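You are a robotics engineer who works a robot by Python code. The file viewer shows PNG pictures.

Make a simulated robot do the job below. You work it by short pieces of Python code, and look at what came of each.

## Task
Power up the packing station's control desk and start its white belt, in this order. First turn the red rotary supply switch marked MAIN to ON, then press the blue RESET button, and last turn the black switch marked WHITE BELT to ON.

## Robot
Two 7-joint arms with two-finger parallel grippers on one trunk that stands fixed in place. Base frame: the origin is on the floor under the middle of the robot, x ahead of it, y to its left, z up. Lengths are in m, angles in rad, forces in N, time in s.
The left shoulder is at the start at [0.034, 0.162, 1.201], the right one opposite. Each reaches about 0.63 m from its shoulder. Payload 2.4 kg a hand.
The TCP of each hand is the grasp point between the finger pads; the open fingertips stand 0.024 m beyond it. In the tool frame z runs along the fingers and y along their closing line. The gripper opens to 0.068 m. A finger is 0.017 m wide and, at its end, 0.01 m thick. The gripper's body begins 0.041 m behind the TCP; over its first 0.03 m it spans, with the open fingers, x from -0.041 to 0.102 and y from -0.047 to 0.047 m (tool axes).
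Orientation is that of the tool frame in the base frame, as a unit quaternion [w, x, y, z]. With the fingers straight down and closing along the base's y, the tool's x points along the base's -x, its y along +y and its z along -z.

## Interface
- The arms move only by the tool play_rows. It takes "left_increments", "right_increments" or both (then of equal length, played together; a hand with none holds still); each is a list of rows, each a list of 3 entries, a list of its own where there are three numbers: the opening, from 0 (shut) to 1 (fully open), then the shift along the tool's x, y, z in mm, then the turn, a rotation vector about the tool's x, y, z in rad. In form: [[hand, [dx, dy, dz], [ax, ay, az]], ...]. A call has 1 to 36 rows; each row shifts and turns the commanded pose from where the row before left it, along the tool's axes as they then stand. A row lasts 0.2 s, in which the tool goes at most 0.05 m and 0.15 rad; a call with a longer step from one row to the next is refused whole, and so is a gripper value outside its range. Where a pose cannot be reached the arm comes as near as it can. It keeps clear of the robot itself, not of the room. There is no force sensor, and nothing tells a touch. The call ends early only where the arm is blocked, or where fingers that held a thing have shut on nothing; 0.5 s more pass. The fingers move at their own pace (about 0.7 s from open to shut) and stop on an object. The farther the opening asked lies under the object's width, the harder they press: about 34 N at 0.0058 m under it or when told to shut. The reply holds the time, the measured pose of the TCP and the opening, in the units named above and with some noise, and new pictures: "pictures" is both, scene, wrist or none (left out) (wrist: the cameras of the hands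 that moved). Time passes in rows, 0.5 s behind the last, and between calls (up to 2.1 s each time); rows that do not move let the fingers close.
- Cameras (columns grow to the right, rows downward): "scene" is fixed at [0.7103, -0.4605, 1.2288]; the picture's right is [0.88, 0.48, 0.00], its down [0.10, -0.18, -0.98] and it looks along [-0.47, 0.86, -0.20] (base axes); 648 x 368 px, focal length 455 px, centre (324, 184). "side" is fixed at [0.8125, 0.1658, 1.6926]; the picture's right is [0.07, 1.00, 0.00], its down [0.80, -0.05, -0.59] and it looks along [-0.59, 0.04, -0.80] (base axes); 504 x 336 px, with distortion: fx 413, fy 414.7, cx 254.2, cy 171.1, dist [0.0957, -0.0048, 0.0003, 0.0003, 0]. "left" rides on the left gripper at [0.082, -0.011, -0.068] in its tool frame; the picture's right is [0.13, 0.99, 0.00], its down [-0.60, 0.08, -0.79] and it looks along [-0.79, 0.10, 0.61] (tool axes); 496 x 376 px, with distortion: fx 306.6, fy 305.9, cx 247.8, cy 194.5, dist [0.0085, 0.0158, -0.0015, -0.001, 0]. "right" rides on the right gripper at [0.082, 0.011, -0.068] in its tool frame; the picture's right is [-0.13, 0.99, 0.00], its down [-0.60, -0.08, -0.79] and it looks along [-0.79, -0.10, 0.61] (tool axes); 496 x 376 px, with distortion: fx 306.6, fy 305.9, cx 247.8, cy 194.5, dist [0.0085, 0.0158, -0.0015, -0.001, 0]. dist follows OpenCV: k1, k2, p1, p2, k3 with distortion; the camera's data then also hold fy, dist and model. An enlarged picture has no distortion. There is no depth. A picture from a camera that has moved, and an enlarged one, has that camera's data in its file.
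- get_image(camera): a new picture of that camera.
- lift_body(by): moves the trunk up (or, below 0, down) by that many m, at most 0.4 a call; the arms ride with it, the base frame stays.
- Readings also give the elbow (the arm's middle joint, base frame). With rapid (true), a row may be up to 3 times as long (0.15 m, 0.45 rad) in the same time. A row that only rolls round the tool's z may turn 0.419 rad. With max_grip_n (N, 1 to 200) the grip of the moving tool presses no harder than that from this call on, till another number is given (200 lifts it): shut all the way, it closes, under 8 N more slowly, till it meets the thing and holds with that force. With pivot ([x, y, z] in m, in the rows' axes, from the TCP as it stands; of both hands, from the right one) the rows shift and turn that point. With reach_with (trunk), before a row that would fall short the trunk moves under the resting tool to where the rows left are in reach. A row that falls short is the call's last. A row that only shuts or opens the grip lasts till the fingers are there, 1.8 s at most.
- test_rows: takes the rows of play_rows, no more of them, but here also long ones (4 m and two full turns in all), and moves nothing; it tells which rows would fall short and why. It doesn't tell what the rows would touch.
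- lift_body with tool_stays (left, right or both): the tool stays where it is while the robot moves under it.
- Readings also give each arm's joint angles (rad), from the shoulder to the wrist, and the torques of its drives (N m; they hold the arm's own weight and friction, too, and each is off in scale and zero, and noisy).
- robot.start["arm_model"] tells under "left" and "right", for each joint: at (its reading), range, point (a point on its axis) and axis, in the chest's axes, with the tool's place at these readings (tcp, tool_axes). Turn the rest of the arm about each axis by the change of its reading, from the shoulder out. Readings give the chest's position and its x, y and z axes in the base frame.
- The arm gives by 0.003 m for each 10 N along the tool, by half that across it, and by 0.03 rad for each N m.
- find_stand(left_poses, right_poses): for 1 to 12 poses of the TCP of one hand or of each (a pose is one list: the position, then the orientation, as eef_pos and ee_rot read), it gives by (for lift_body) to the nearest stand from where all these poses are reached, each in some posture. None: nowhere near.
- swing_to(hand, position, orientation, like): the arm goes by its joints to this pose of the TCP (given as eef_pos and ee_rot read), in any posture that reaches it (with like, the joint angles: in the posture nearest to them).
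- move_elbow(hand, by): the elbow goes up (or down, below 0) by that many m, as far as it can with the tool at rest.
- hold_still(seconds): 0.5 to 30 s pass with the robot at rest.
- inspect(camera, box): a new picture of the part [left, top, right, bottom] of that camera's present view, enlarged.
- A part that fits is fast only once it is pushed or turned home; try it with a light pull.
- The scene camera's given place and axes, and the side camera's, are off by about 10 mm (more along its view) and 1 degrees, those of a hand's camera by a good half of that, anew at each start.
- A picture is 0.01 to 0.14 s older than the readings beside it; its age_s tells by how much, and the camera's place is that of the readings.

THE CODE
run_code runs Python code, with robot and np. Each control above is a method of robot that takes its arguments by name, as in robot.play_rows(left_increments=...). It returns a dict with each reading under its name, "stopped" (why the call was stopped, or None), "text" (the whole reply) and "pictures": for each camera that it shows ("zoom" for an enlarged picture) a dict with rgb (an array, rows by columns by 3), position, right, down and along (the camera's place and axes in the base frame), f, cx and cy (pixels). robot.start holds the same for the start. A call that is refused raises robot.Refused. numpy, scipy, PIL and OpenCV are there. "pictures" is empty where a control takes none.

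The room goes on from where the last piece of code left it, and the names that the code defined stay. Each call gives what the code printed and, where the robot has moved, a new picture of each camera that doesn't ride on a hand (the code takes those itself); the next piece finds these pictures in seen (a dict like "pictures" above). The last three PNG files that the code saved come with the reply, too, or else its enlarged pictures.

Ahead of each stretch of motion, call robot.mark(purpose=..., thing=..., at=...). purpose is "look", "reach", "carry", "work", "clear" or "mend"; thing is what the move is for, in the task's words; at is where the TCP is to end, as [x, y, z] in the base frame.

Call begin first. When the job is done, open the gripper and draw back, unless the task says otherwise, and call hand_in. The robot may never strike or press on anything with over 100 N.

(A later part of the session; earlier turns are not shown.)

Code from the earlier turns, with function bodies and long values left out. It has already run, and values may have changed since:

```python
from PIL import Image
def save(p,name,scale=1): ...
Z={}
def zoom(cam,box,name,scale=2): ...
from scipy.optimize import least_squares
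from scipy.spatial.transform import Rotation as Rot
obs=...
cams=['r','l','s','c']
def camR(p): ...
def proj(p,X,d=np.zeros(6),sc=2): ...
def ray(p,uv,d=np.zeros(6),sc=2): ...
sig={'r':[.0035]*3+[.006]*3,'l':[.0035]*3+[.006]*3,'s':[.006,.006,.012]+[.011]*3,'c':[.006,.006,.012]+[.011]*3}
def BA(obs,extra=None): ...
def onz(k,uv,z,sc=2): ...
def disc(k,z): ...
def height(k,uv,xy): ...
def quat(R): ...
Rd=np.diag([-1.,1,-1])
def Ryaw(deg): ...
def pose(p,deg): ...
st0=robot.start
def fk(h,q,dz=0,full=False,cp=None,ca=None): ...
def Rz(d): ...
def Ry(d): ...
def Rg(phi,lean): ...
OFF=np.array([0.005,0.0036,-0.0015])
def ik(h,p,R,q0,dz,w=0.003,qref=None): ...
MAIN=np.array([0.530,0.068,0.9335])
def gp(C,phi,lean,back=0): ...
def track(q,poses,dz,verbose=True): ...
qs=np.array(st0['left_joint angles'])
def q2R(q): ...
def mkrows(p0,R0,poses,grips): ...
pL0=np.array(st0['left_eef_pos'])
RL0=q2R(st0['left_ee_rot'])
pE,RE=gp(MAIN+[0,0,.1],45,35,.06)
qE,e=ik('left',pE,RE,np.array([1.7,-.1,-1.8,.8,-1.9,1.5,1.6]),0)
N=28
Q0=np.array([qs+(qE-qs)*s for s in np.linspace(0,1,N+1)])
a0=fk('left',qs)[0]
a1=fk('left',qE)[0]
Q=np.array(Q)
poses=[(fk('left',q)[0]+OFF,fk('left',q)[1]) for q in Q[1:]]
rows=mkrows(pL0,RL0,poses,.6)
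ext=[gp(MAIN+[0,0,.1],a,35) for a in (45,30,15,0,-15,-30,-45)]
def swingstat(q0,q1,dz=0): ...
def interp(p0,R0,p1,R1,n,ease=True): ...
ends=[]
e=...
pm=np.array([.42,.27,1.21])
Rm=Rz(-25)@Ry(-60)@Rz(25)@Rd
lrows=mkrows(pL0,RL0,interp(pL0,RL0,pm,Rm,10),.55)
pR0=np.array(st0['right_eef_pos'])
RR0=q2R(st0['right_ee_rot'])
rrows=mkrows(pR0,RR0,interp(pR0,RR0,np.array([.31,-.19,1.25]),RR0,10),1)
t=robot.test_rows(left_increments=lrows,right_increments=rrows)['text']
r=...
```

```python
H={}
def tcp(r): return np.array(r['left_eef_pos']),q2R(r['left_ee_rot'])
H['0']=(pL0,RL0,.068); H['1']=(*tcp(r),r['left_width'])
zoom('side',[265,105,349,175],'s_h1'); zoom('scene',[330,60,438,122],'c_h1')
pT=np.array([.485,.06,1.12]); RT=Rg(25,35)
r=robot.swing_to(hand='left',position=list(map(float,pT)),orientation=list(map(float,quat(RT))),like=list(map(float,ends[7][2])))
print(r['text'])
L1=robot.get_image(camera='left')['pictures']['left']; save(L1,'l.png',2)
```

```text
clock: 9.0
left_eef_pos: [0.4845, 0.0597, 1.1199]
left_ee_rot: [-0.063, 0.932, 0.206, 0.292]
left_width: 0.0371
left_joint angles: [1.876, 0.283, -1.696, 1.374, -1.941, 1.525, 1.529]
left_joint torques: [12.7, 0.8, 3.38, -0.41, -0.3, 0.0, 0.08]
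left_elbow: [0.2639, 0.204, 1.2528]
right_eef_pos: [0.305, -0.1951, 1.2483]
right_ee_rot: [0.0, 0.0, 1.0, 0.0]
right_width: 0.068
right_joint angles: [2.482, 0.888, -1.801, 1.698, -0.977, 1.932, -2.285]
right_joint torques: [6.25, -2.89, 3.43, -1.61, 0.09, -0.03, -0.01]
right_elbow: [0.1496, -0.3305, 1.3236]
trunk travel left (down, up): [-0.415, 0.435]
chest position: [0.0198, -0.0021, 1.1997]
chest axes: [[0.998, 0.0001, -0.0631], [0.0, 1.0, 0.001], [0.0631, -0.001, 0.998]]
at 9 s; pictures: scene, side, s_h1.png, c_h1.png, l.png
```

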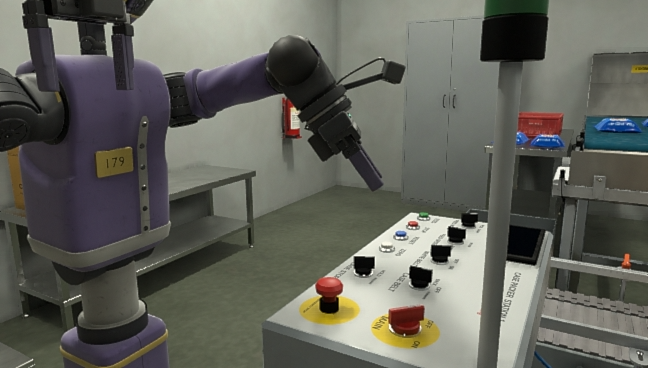

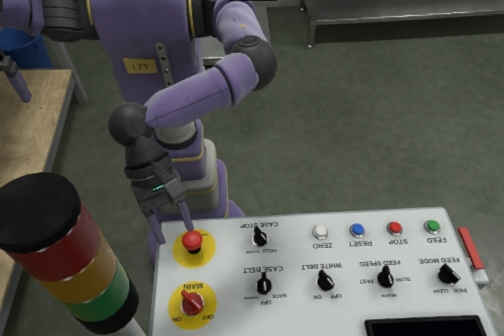

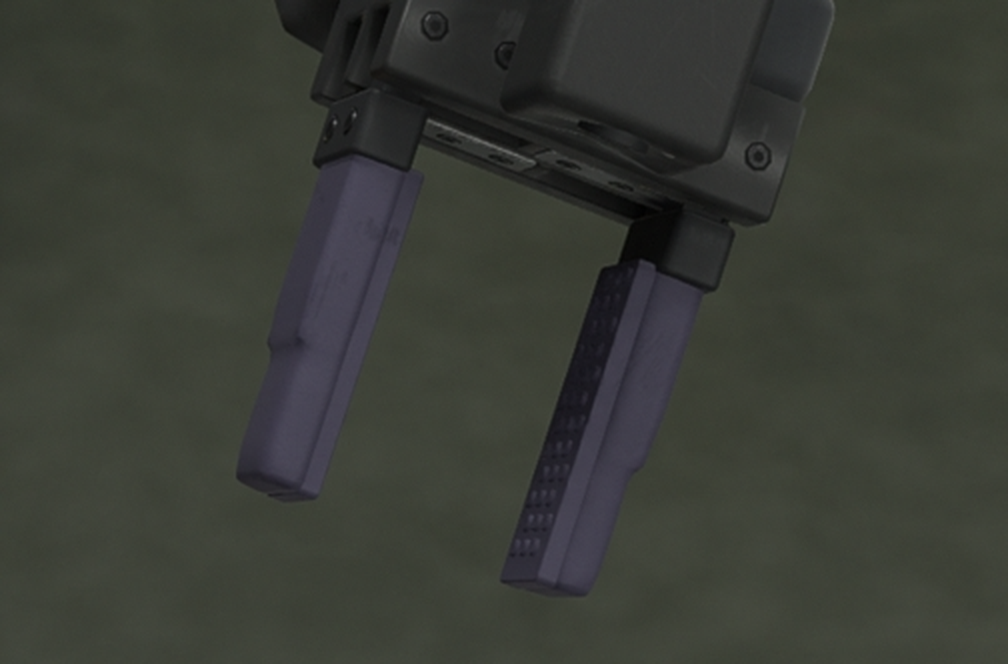

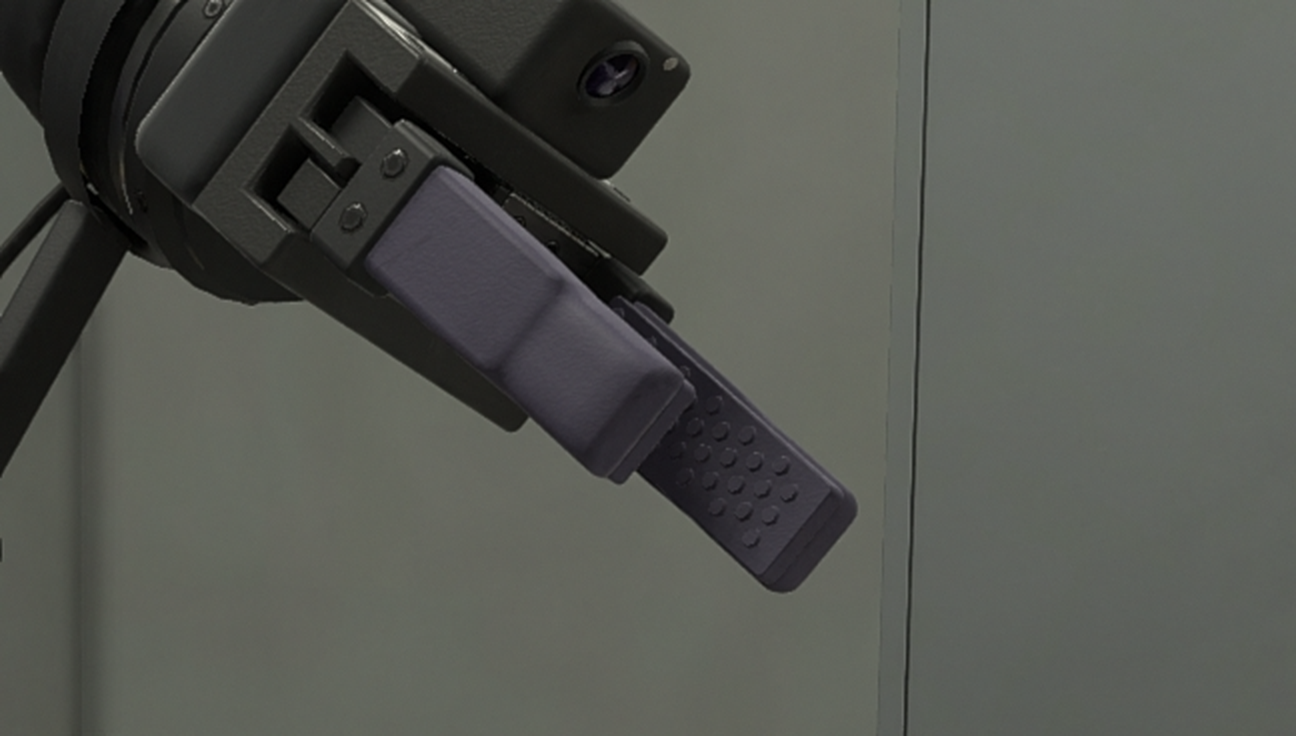

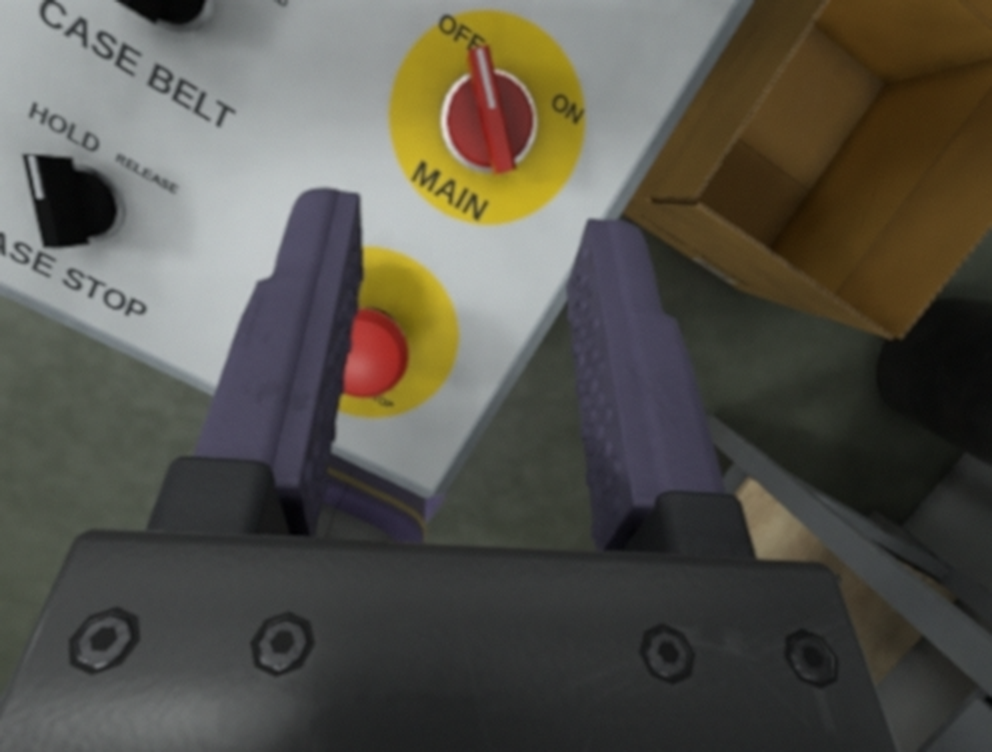

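```python
H['2']=(*tcp(r),r['left_width'])
zoom('left',[140,0,320,136],'l_m2')
r=robot.lift_body(by=-0.10); print(r['text'])
H['3']=(*tcp(r),r['left_width'])
zoom('left',[135,0,345,160],'l_m3')
zoom('scene',[320,235,480,345],'c_m3')
```

```text
clock: 10.8
left_eef_pos: [0.4842, 0.0602, 1.02]
left_ee_rot: [-0.064, 0.932, 0.206, 0.292]
left_width: 0.0371
left_joint angles: [1.78, 0.311, -1.482, 1.454, -2.103, 1.686, 1.511]
left_joint torques: [12.3, -0.42, 3.2, -0.22, -0.32, -0.1, 0.02]
left_elbow: [0.2804, 0.2102, 1.127]
right_eef_pos: [0.3072, -0.1948, 1.1487]
right_ee_rot: [0.0, 0.0, 1.0, 0.0]
right_width: 0.068
right_joint angles: [2.4, 0.927, -1.593, 1.751, -1.011, 2.016, -2.194]
right_joint torques: [6.03, -2.2, 2.96, -1.45, -0.05, -0.12, -0.04]
right_elbow: [0.17, -0.3371, 1.2094]
trunk travel left (down, up): [-0.315, 0.535]
chest position: [0.0317, -0.002, 1.1024]
chest axes: [[0.9939, 0.0001, -0.1102], [0.0, 1.0, 0.001], [0.1102, -0.001, 0.9939]]
at 11 s; pictures: scene, side, l_m2.png, l_m3.png, c_m3.png
```

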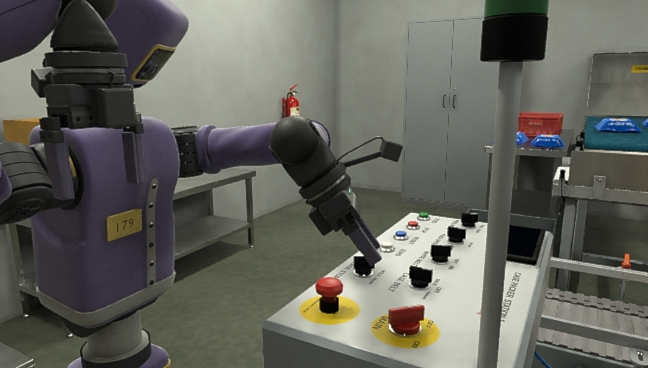

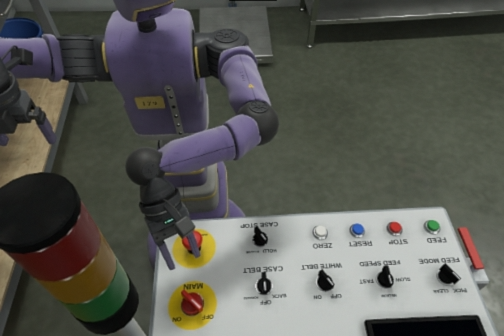

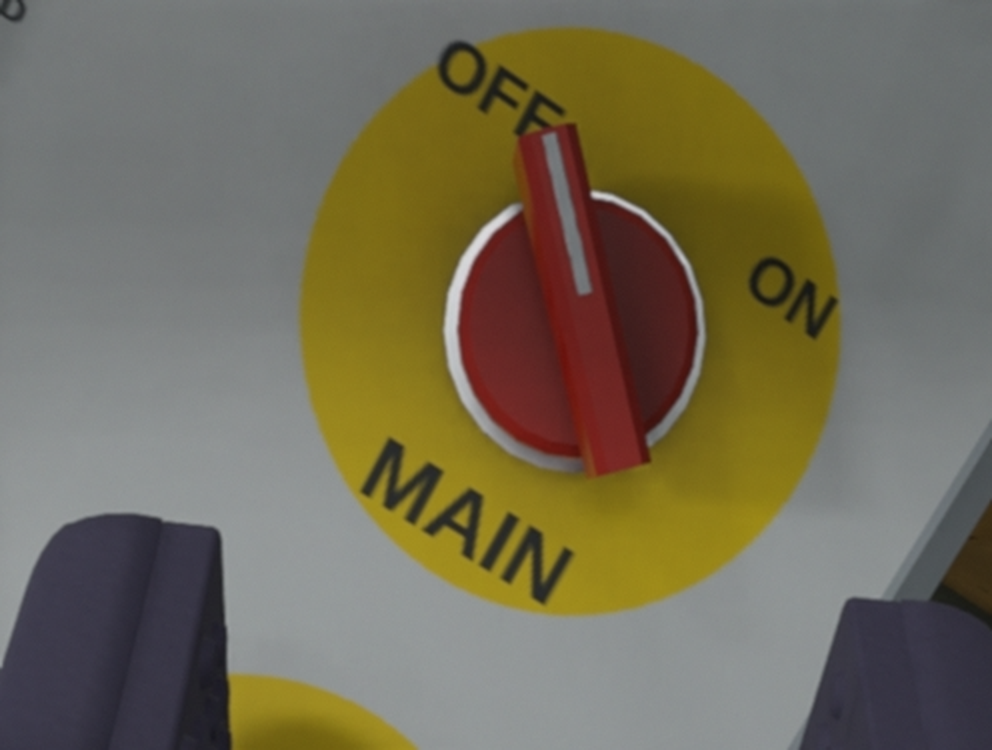

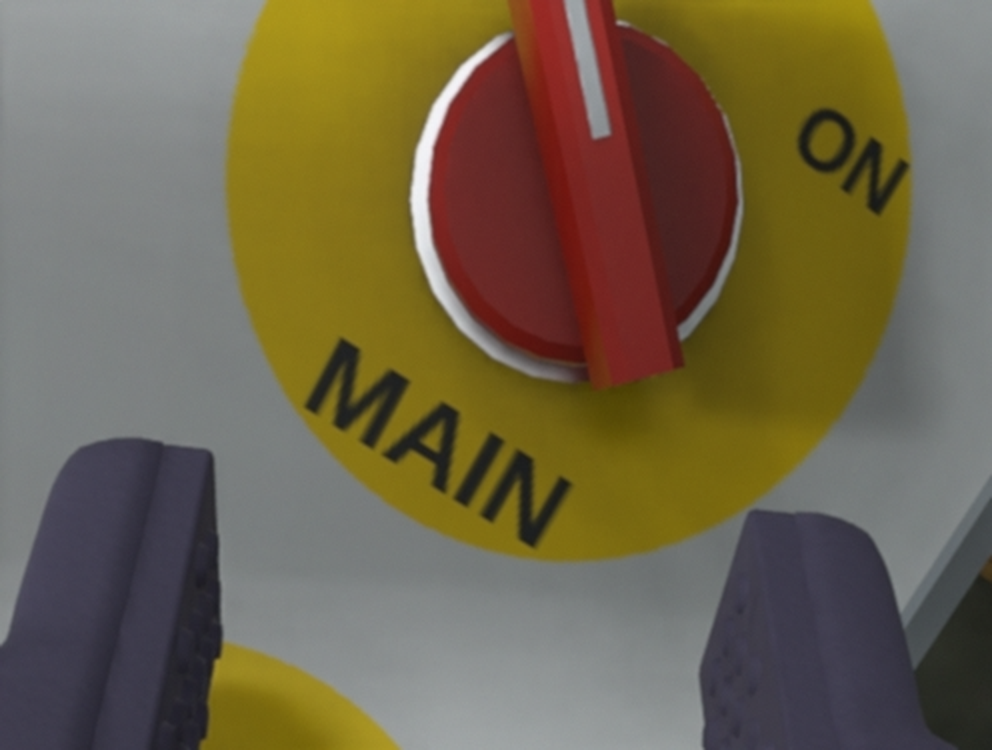

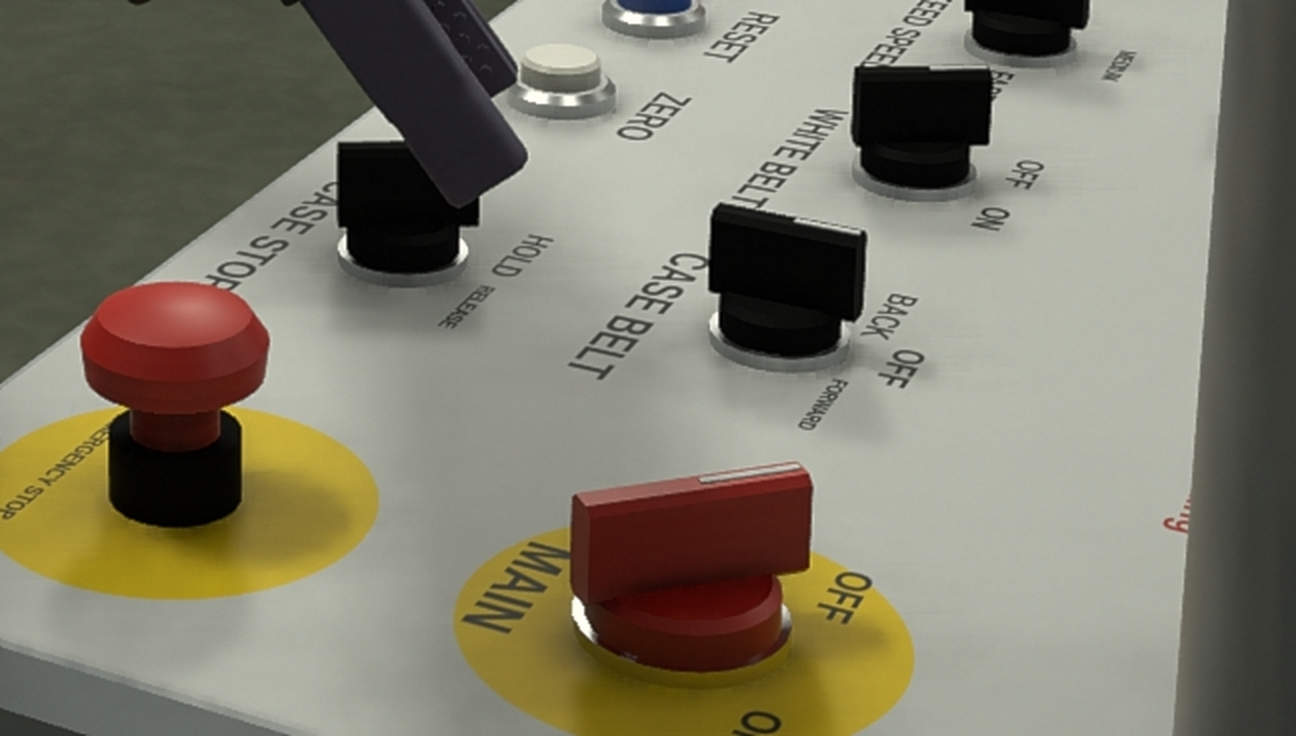

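```python
obs['main_in'].update(l_m2=(585,294),l_m3=(601,137))
obs['main_out'].update(l_m2=(549,134))
obs['mOFF'].update(l_m2=(461,68))
obs['mON'].update(l_m2=(772,282),l_m3=(826,140))
obs['M'].update(l_m2=(389,438),l_m3=(342,338))
obs['N'].update(l_m2=(547,605),l_m3=(536,548))
D,P,S=BA(obs)
for c in D: print(c,D[c])
for n in ['main_in','main_out','M','wb_in','wb_out','reset']: print(n,P[n],S[n])
def tip(h,x,sgn,t=0):
    p,R_,w=H[h]; return p+R_@np.array([x,sgn*(w/2+t),.024])
zoom('side',[145,215,229,275],'s_m3')
from PIL import ImageDraw
def overlay(k,h):
    im=Image.fromarray(Z[k]['rgb']); im=im.resize((im.width*2,im.height*2),Image.LANCZOS); d=ImageDraw.Draw(im)
    for sg in (1,-1):
        pts=[tuple(proj(Z[k],tip(h,x,sg,t),D[k[0]])) for x,t in [(.0085,0),(-.0085,0),(-.0085,.01),(.0085,.01),(.0085,0)]]
        d.line(pts,fill=(0,255,0),width=1); print(k,sg,np.round(pts[:4]).tolist())
    im.save('ov_'+k+'.png')
for k in ['l_m3','c_m3','s_m3']: overlay(k,'3')
```

```text
cost 21.73542676455707 158 2.458141197146988
r [-0.0012  0.     -0.0026  0.0014  0.0022  0.0068]
l [ 0.006   0.0053  0.0086 -0.0048  0.0035  0.0036]
s [-0.0024 -0.0033 -0.0137 -0.0032  0.0071  0.0004]
c [ 0.0024 -0.0016 -0.0221 -0.0178 -0.0141  0.0063]
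main_in [0.542  0.0705 0.9359] [0.0013 0.0006 0.0027]
main_out [0.5578 0.0858 0.936 ] [0.0013 0.0005 0.0027]
M [0.5093 0.0874 0.9029] [0.0011 0.0005 0.0028]
wb_in [0.5185 0.3311 0.9353] [0.0012 0.0008 0.0029]
wb_out [0.5326 0.3388 0.9353] [0.0013 0.0009 0.0029]
reset [0.4057 0.4205 0.9164] [0.0011 0.0011 0.0032]
l_m3 1 [[706.0, 491.0], [661.0, 659.0], [776.0, 670.0], [835.0, 505.0]]
l_m3 -1 [[205.0, 437.0], [215.0, 616.0], [90.0, 604.0], [64.0, 421.0]]
c_m3 1 [[528.0, 163.0], [457.0, 208.0], [458.0, 228.0], [531.0, 183.0]]
c_m3 -1 [[520.0, 96.0], [453.0, 138.0], [451.0, 121.0], [518.0, 79.0]]
s_m3 1 [[398.0, 596.0], [373.0, 549.0], [316.0, 577.0], [340.0, 624.0]]
s_m3 -1 [[609.0, 492.0], [580.0, 448.0], [635.0, 421.0], [665.0, 464.0]]
at 11 s; pictures: ov_l_m3.png, ov_c_m3.png, ov_s_m3.png
```

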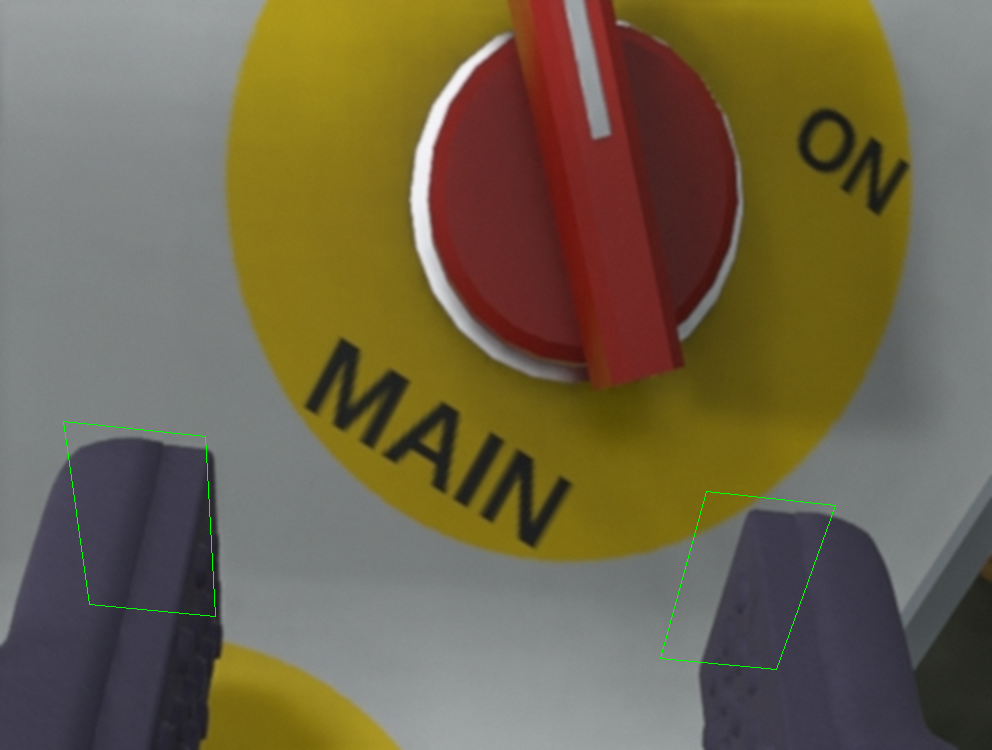

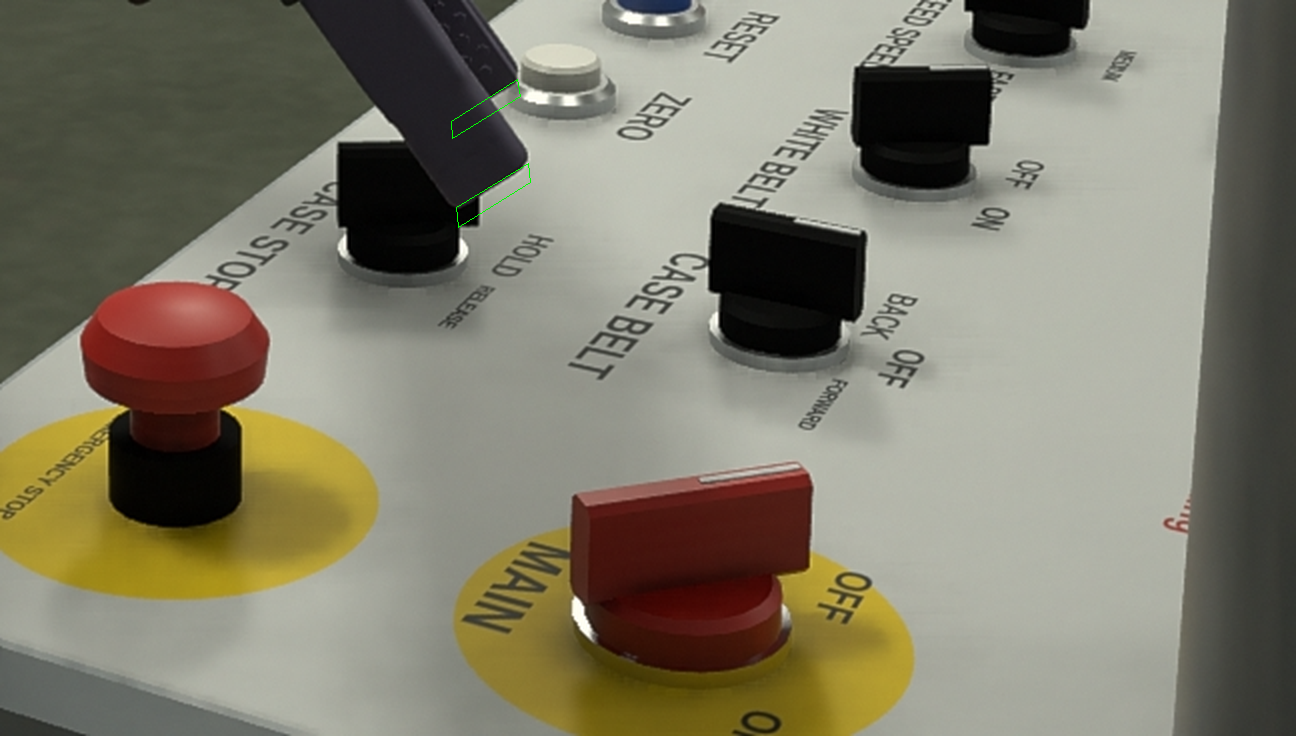

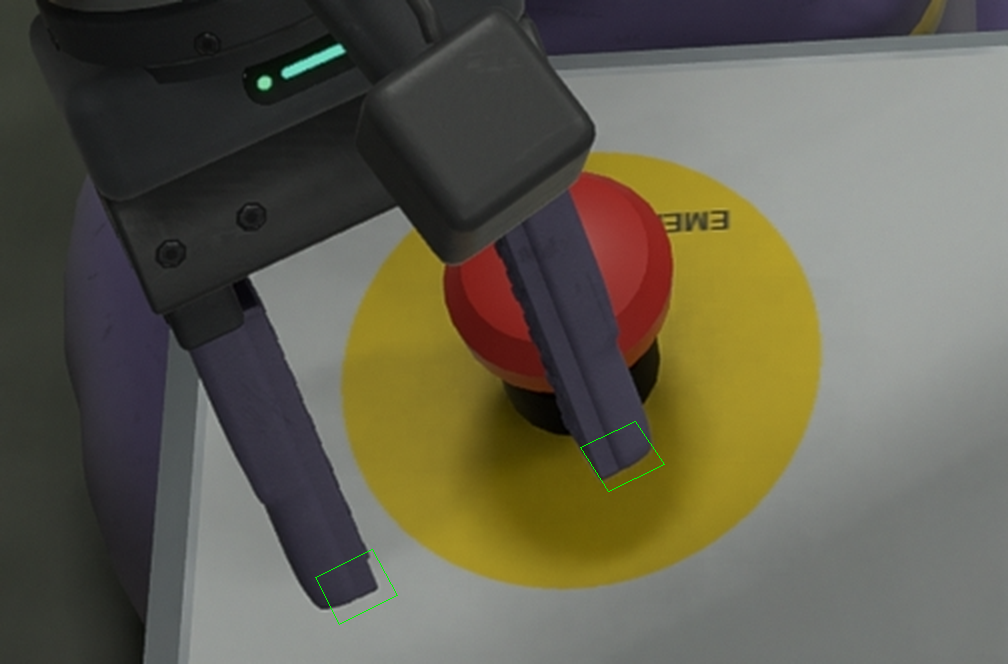

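```python
X=.0083
tobs=[('l_m3','3',X,1,0,(748,509)),('l_m3','3',-X,1,0,(699,675)),('l_m3','3',X,-1,0,(213,449)),('l_m3','3',-X,-1,0,(222,628)),
('s_m3','3',X,1,0,(378,590)),('s_m3','3',X,-1,0,(602,481)),
('c_m3','3',X,1,.008,(530,160)),('c_m3','3',-X,1,.008,(458,209)),('c_m3','3',X,-1,0,(519,80)),
('s_h1','1',-X,-1,0,(318,498)),('s_h1','1',-X,1,0,(537,587)),('s_h1','1',X,1,0,(500,582)),
('c_h1','1',-X,-1,0,(697,392)),('c_h1','1',X,-1,0,(622,486)),('c_h1','1',-X,1,0,(832,485)),('c_h1','1',X,1,0,(757,578)),
('c_hand','0',-X,-1,0,(708,669)),('c_hand','0',X,1,0,(761,658)),('c_hand','0',-X,1,0,(808,660))]
poseof={'l_main':'0','l_wb':'0','l_m2':'2','l_m3':'3'}
def BA2(sp=.0015,sr=.004,verbose=True):
    names=list(obs); hs=list(H)
    def unpack(x):
        o=24+3*len(names)
        return {c:x[6*i:6*i+6] for i,c in enumerate(cams)},{n:x[24+3*i:27+3*i] for i,n in enumerate(names)},{h:x[o+6*i:o+6*i+6] for i,h in enumerate(hs)},x[-2:]
    def res(x):
        D,P,E,g=unpack(x); r=[]
        for n in names:
            for k,uv in obs[n].items():
                Xw=P[n]
                if k in poseof:
                    h=poseof[k]; Xw=H[h][0]+Rot.from_rotvec(-E[h][3:]).apply(Xw-H[h][0]-E[h][:3])
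                r+=list((proj(Z[k],Xw,D[k[0]])-uv)/2.)
        for k,h,xx,sg,t,uv in tobs:
            Xw=tip(h,xx,sg,t+g[0])+H[h][1][:,2]*g[1]
            if k[0]!='l': Xw=H[h][0]+E[h][:3]+Rot.from_rotvec(E[h][3:]).apply(Xw-H[h][0])
            r+=list((proj(Z[k],Xw,D[k[0]])-uv)/(5. if k[0]=='l' else 3.))
        for c in cams: r+=list(D[c]/sig[c])
        for h in hs: r+=list(E[h]/([sp]*3+[sr]*3))
        r+=list(g/.0007)
        return np.array(r)
    x0=np.r_[np.concatenate([D[c] for c in cams]),np.concatenate([P.get(n,[.45,.2,.92]) for n in names]),np.zeros(6*len(hs)+2)]
    s=least_squares(res,x0,x_scale=.01); out=unpack(s.x)
    S=unpack(np.sqrt(np.diag(np.linalg.inv(s.jac.T@s.jac))))
    print('cost',s.cost,len(s.fun),np.abs(s.fun).max(),out[3])
    if verbose:
        for c in cams: print(c,out[0][c])
        for h in hs: print(h,out[2][h])
    return out[0],out[1],out[2],S[1]
D,P,E,S=BA2()
for n in ['main_in','main_out','M','wb_in','wb_out','reset','rT']: print(n,P[n],S[n])
for k in ['s_main','c_main']: disc(k,P['M'][2])
```

```text
cost 26.222913536519567 222 3.3381253267256428 [ 0.0008 -0.0002]
r [ 0.0002 -0.0026  0.0008  0.0021  0.0024  0.0063]
l [ 0.0037  0.0035  0.0117 -0.0047  0.0057  0.0039]
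s [-0.0021 -0.0034 -0.0063 -0.0061  0.0068 -0.002 ]
c [ 0.003   0.0023 -0.017  -0.0176 -0.0149  0.0024]
0 [-0.0003  0.0002 -0.0003  0.0013  0.0017  0.001 ]
1 [ 0.0004  0.0002 -0.0001 -0.0002 -0.0002 -0.0005]
2 [-0.0001  0.0001 -0.0001 -0.0006  0.0004 -0.0009]
3 [ 0.     -0.0003  0.0009 -0.0017  0.001  -0.0005]
main_in [0.5416 0.0718 0.9333] [0.0011 0.001  0.0014]
main_out [0.5572 0.0871 0.9334] [0.0011 0.001  0.0014]
M [0.5091 0.0887 0.9005] [0.0011 0.001  0.0015]
wb_in [0.5178 0.3309 0.9332] [0.0011 0.0011 0.0014]
wb_out [0.5317 0.3385 0.9332] [0.0012 0.0012 0.0014]
reset [0.4056 0.4195 0.9143] [0.0012 0.0014 0.0016]
rT [0.4398 0.3951 0.9002] [0.0012 0.0014 0.0016]
s_main [0.5394 0.0695 0.0461]
c_main [0.5394 0.0695 0.0462]
at 11 s; pictures: none, as the robot has not moved
```

```python
for c in 'rl': sig[c][2]=.008
for c in 'sc': sig[c][2]=.016
D,P,E,S=BA2()
for n in ['main_in','main_out','M','wb_in','wb_out','reset','rT']: print(n,P[n],S[n])
for k in ['s_main','c_main']: disc(k,P['M'][2])
CP=np.array(r['chest position']); CA=np.array(r['chest axes']).T
q=np.array(r['left_joint angles']); OFF=np.array(r['left_eef_pos'])-fk('left',q)[0]; print(OFF)
MAIN=np.array([.5395,.0697,.9255])
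p0,R0_=tcp(r)
for lean in (33,35,38,40):
    ps=interp(p0,R0_,*gp(MAIN,45,lean,.035),5)+[gp(MAIN,45,lean)]+[gp(MAIN,a,lean) for a in np.linspace(37.5,-45,12)]
    print(lean,robot.test_rows(left_increments=mkrows(p0,R0_,ps,.5))['text'],track(q,[('',x) for x in ps],0,False)[5])
```

```text
cost 20.93431977346319 222 1.634449956068617 [0.0007 0.    ]
r [ 0.0002 -0.0027  0.0016  0.0025  0.0028  0.0063]
l [ 0.0037  0.0033  0.0124 -0.0044  0.0055  0.0037]
s [-0.0021 -0.0031 -0.0053 -0.0061  0.0067 -0.0023]
c [ 0.0033  0.0026 -0.0164 -0.0174 -0.0152  0.0026]
0 [-0.0002  0.0001 -0.0003  0.0012  0.0015  0.0008]
1 [ 0.0004  0.0001 -0.0003 -0.0002 -0.0002 -0.0006]
2 [-0.0002  0.0001 -0.     -0.0006  0.0004 -0.0009]
3 [ 0.     -0.0002  0.001  -0.0017  0.0008 -0.0004]
main_in [0.5416 0.0719 0.9332] [0.0011 0.001  0.0014]
main_out [0.5572 0.0872 0.9333] [0.0011 0.001  0.0014]
M [0.5092 0.0887 0.9004] [0.0011 0.001  0.0016]
wb_in [0.5178 0.3307 0.9331] [0.0011 0.0012 0.0014]
wb_out [0.5317 0.3383 0.9331] [0.0012 0.0012 0.0015]
reset [0.4057 0.4191 0.9143] [0.0012 0.0015 0.0016]
rT [0.4399 0.3947 0.9002] [0.0012 0.0014 0.0016]
s_main [0.5394 0.0696 0.0461]
c_main [0.5394 0.0696 0.0461]
[ 0.0044  0.0034 -0.0024]
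33 every row is in reach (array([ 1.6272, -0.0212, -1.5607,  0.7235, -2.1856,  1.5219,  1.5548]), np.float64(4.636808770691345e-06))
35 every row is in reach (array([ 1.6245, -0.0161, -1.5774,  0.7567, -2.2115,  1.5276,  1.5869]), np.float64(4.264547971441047e-06))
38 every row is in reach (array([ 1.6204, -0.0118, -1.6028,  0.7987, -2.2504,  1.5364,  1.6317]), np.float64(3.873104022297415e-06))
40 every row is in reach (array([ 1.6175, -0.0109, -1.62  ,  0.8224, -2.2764,  1.5426,  1.6596]), np.float64(3.6839280152970207e-06))
at 11 s; pictures: scene, side
```

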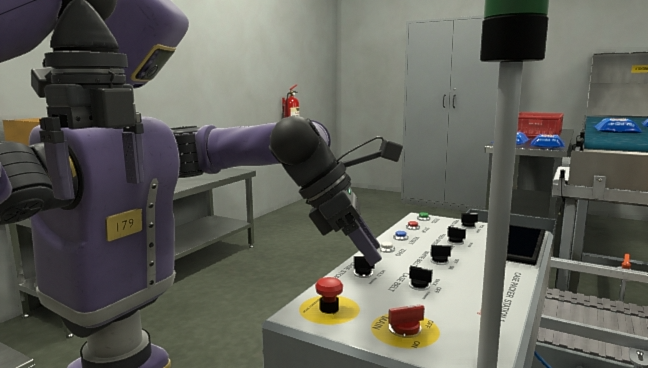

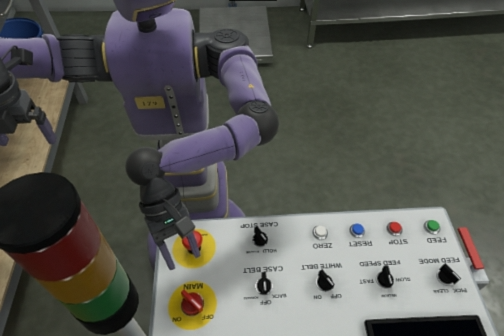

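```python
LEAN=33
def bez(pts,s):
    pts=[np.array(p,float) for p in pts]
    while len(pts)>1: pts=[a+(b-a)*s for a,b in zip(pts,pts[1:])]
    return pts[0]
def sl(Ra,Rb,s): return Ra@Rot.from_rotvec(Rot.from_matrix(Ra.T@Rb).as_rotvec()*float(np.clip(s,0,1))).as_matrix()
def ez(s,k=.6): return (1-k)*s+k*(3*s*s-2*s**3)
pG,RG=gp(MAIN,45,LEAN)
n=8
ps=[(bez([p0,pG+[-.008,-.006,.035],pG],ez(i/n)),sl(R0_,RG,ez(i/n)/.65)) for i in range(1,n+1)]
robot.mark(purpose='reach',thing='red rotary supply switch marked MAIN',at=list(map(float,pG)))
r=robot.play_rows(left_increments=mkrows(p0,R0_,ps,.42)); print(r['text']); print(pG,quat(RG))
H['4']=(*tcp(r),r['left_width'])
zoom('left',[125,10,355,190],'l_m4'); zoom('scene',[300,230,480,350],'c_m4'); zoom('side',[140,250,240,336],'s_m4')
```

```text
clock: 13.6
left_eef_pos: [0.5349, 0.0641, 0.94]
left_ee_rot: [-0.111, 0.885, 0.367, 0.265]
left_width: 0.0288
left_joint angles: [1.628, -0.021, -1.564, 0.723, -2.194, 1.52, 1.555]
left_joint torques: [14.49, 0.11, 1.99, 0.06, -0.26, 0.01, 0.0]
left_elbow: [0.2864, 0.1341, 1.0903]
right_eef_pos: [0.3085, -0.1927, 1.1491]
right_ee_rot: [0.0, 0.0, 1.0, 0.0]
right_width: 0.068
right_joint angles: [2.398, 0.923, -1.593, 1.751, -1.011, 2.014, -2.19]
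right_joint torques: [6.16, -2.36, 3.34, -1.55, 0.05, -0.04, -0.02]
right_elbow: [0.1686, -0.3369, 1.209]
left joints allow a turn about the tool's z of: [4.538, -1.571]
trunk travel left (down, up): [-0.315, 0.535]
chest position: [0.0322, -0.0024, 1.1024]
chest axes: [[0.9939, 0.0002, -0.1106], [0.0, 1.0, 0.0014], [0.1106, -0.0014, 0.9939]]
[0.533  0.0632 0.9398] [np.float64(-0.10868796695565126), np.float64(0.8858339284126222), np.float64(0.36692442715874546), np.float64(0.262395963891092)]
at 14 s; pictures: scene, side, l_m4.png, c_m4.png, s_m4.png
```

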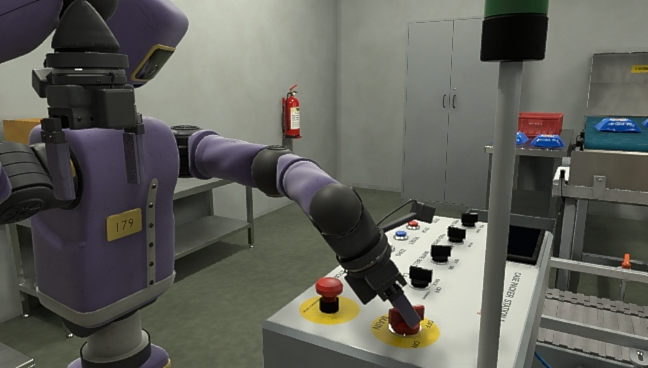

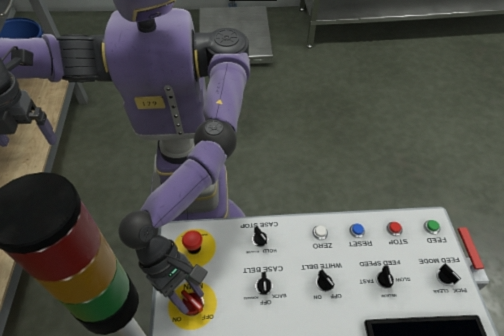

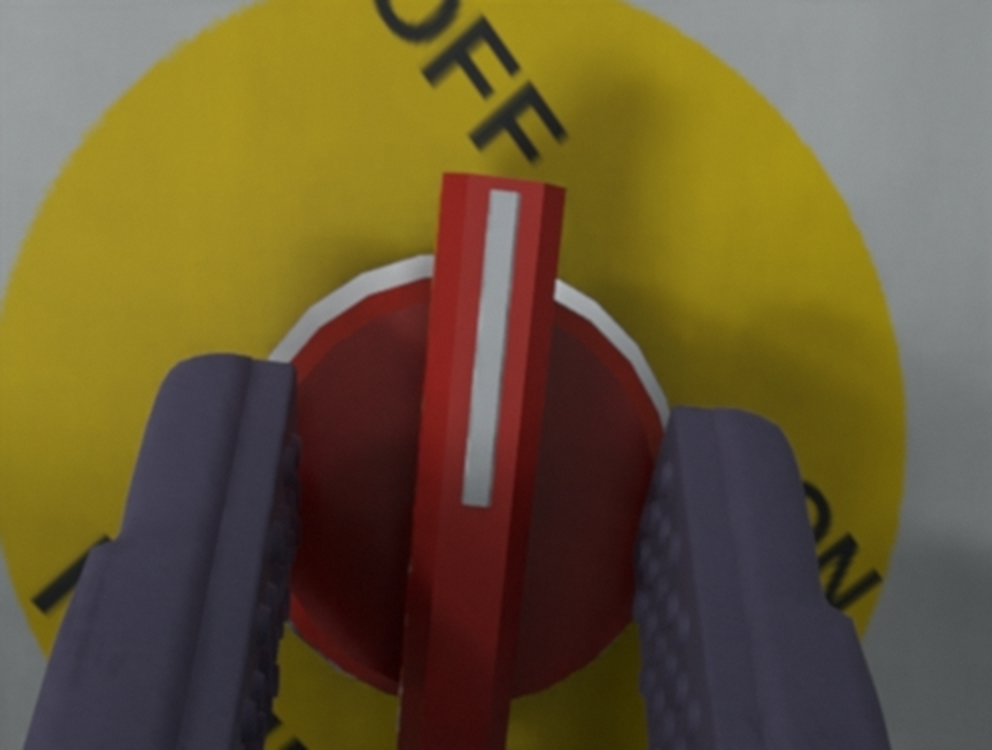

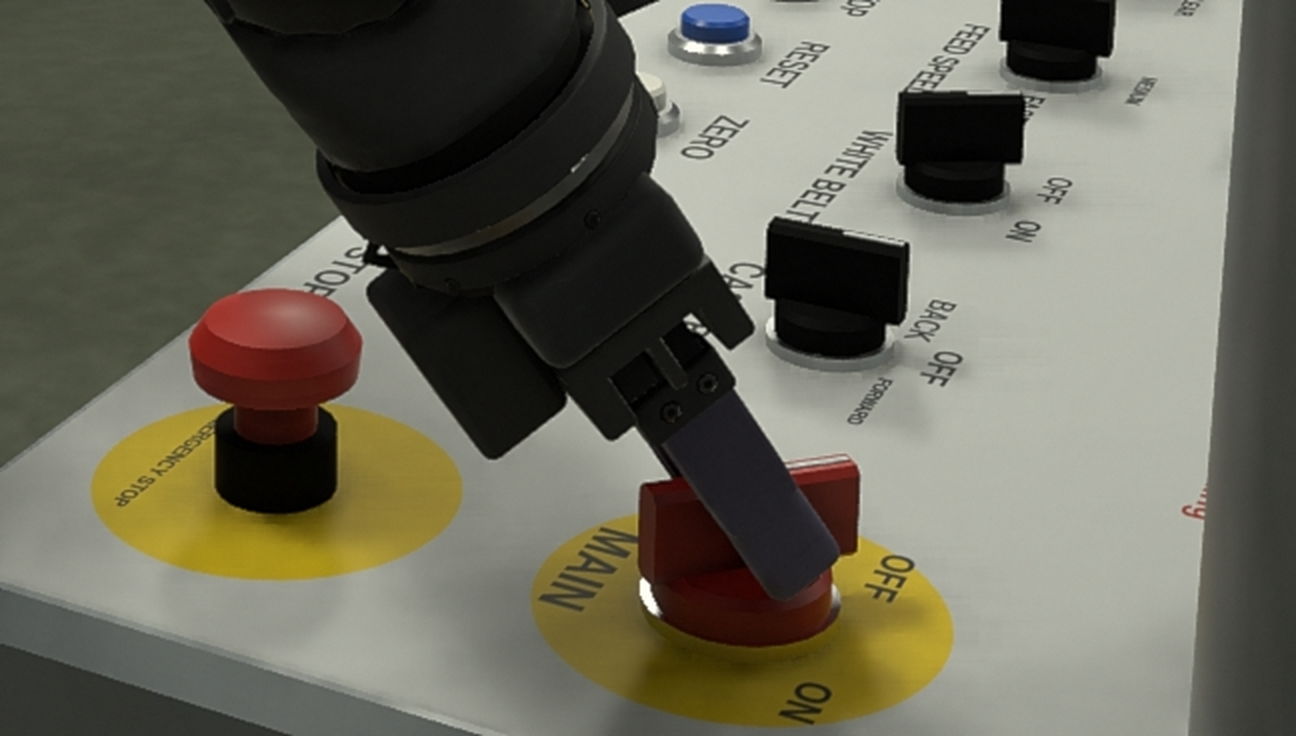

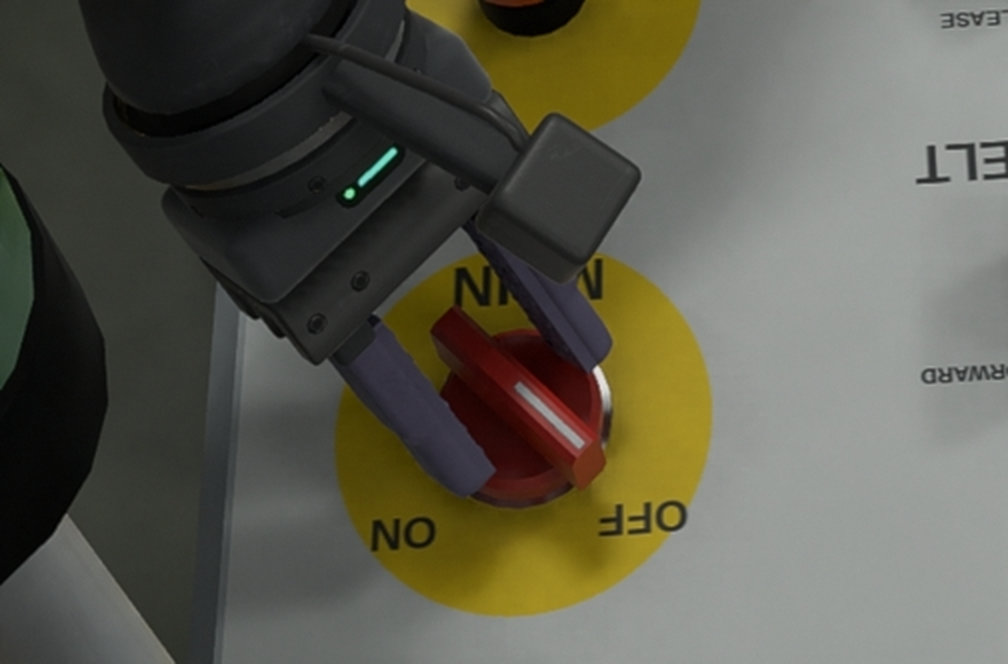

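```python
poseof['l_m4']='4'
obs['main_in'].update(l_m4=(476,505)); obs['main_out'].update(l_m4=(504,191))
tobs+=[('l_m4','4',X,1,0,(673,406)),('l_m4','4',X,-1,0,(295,362)),('s_m4','4',X,1,0,(497,472)),('s_m4','4',X,-1,0,(591,371)),('c_m4','4',X,1,.008,(842,560)),('c_m4','4',-X,1,.008,(781,603))]
D,P,E,S=BA2(verbose=False); print(E['4'],P['main_in'],P['main_out'],P['M'])
u=P['main_out']-P['main_in']; ctr=P['main_in']-u/np.linalg.norm(u)*.0032-E['4'][:3]; print(ctr)
assert np.linalg.norm(ctr[:2]-MAIN[:2])<.002
p0,R0_=tcp(r)
def turn(p0,R0,c,deg,n):
    return [(c+Rz(deg*ez(i/n))@(p0-c),Rz(deg*ez(i/n))@R0) for i in range(1,n+1)]
ps=turn(p0,R0_,ctr,-90,16)
rows=[[0,[0,0,0],[0,0,0]]]+mkrows(p0,R0_,ps,0)
t=robot.test_rows(left_increments=rows)['text']; print(t); assert t.startswith('every')
robot.mark(purpose='work',thing='red rotary supply switch marked MAIN',at=list(map(float,ps[-1][0])))
r=robot.play_rows(left_increments=rows); print(r['text']); print(ps[-1][0],np.array(quat(ps[-1][1])))
H['5']=(*tcp(r),r['left_width'])
zoom('left',[125,10,355,190],'l_m5'); zoom('scene',[300,230,480,350],'c_m5'); zoom('side',[140,250,240,336],'s_m5')
```

```text
cost 32.37211127733711 244 2.0794616324056507 [ 0.0008 -0.    ]
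[-0.0002 -0.0005 -0.0003 -0.      0.0013 -0.0016] [0.5421 0.072  0.9333] [0.5576 0.0874 0.9334] [0.5096 0.0888 0.9003]
[0.5401 0.0702 0.9336]
every row is in reach
clock: 17.7
left_eef_pos: [0.5333, 0.0763, 0.9393]
left_ee_rot: [0.108, 0.886, -0.364, 0.268]
left_width: 0.009
left_joint angles: [1.543, 0.49, -1.4, 1.148, -1.641, 1.031, -0.157]
left_joint torques: [12.7, -2.07, 3.66, 1.73, 0.83, 0.56, -0.12]
left_elbow: [0.2687, 0.2523, 1.0726]
right_eef_pos: [0.3078, -0.1938, 1.1478]
right_ee_rot: [0.0, 0.0, 1.0, -0.001]
right_width: 0.068
right_joint angles: [2.403, 0.93, -1.592, 1.761, -1.005, 2.016, -2.185]
right_joint torques: [5.94, -3.33, 3.41, -1.82, 0.06, -0.06, -0.02]
right_elbow: [0.1683, -0.3419, 1.2084]
left joints allow a turn about the tool's z of: [2.793, -3.142]
trunk travel left (down, up): [-0.315, 0.535]
chest position: [0.0352, -0.0008, 1.1023]
chest axes: [[0.9936, 0.0001, -0.1132], [0.0, 1.0, 0.0002], [0.1132, -0.0001, 0.9936]]
[0.534  0.0753 0.94  ] [ 0.1089  0.8851 -0.3662  0.2658]
at 18 s; pictures: scene, side, l_m5.png, c_m5.png, s_m5.png
```

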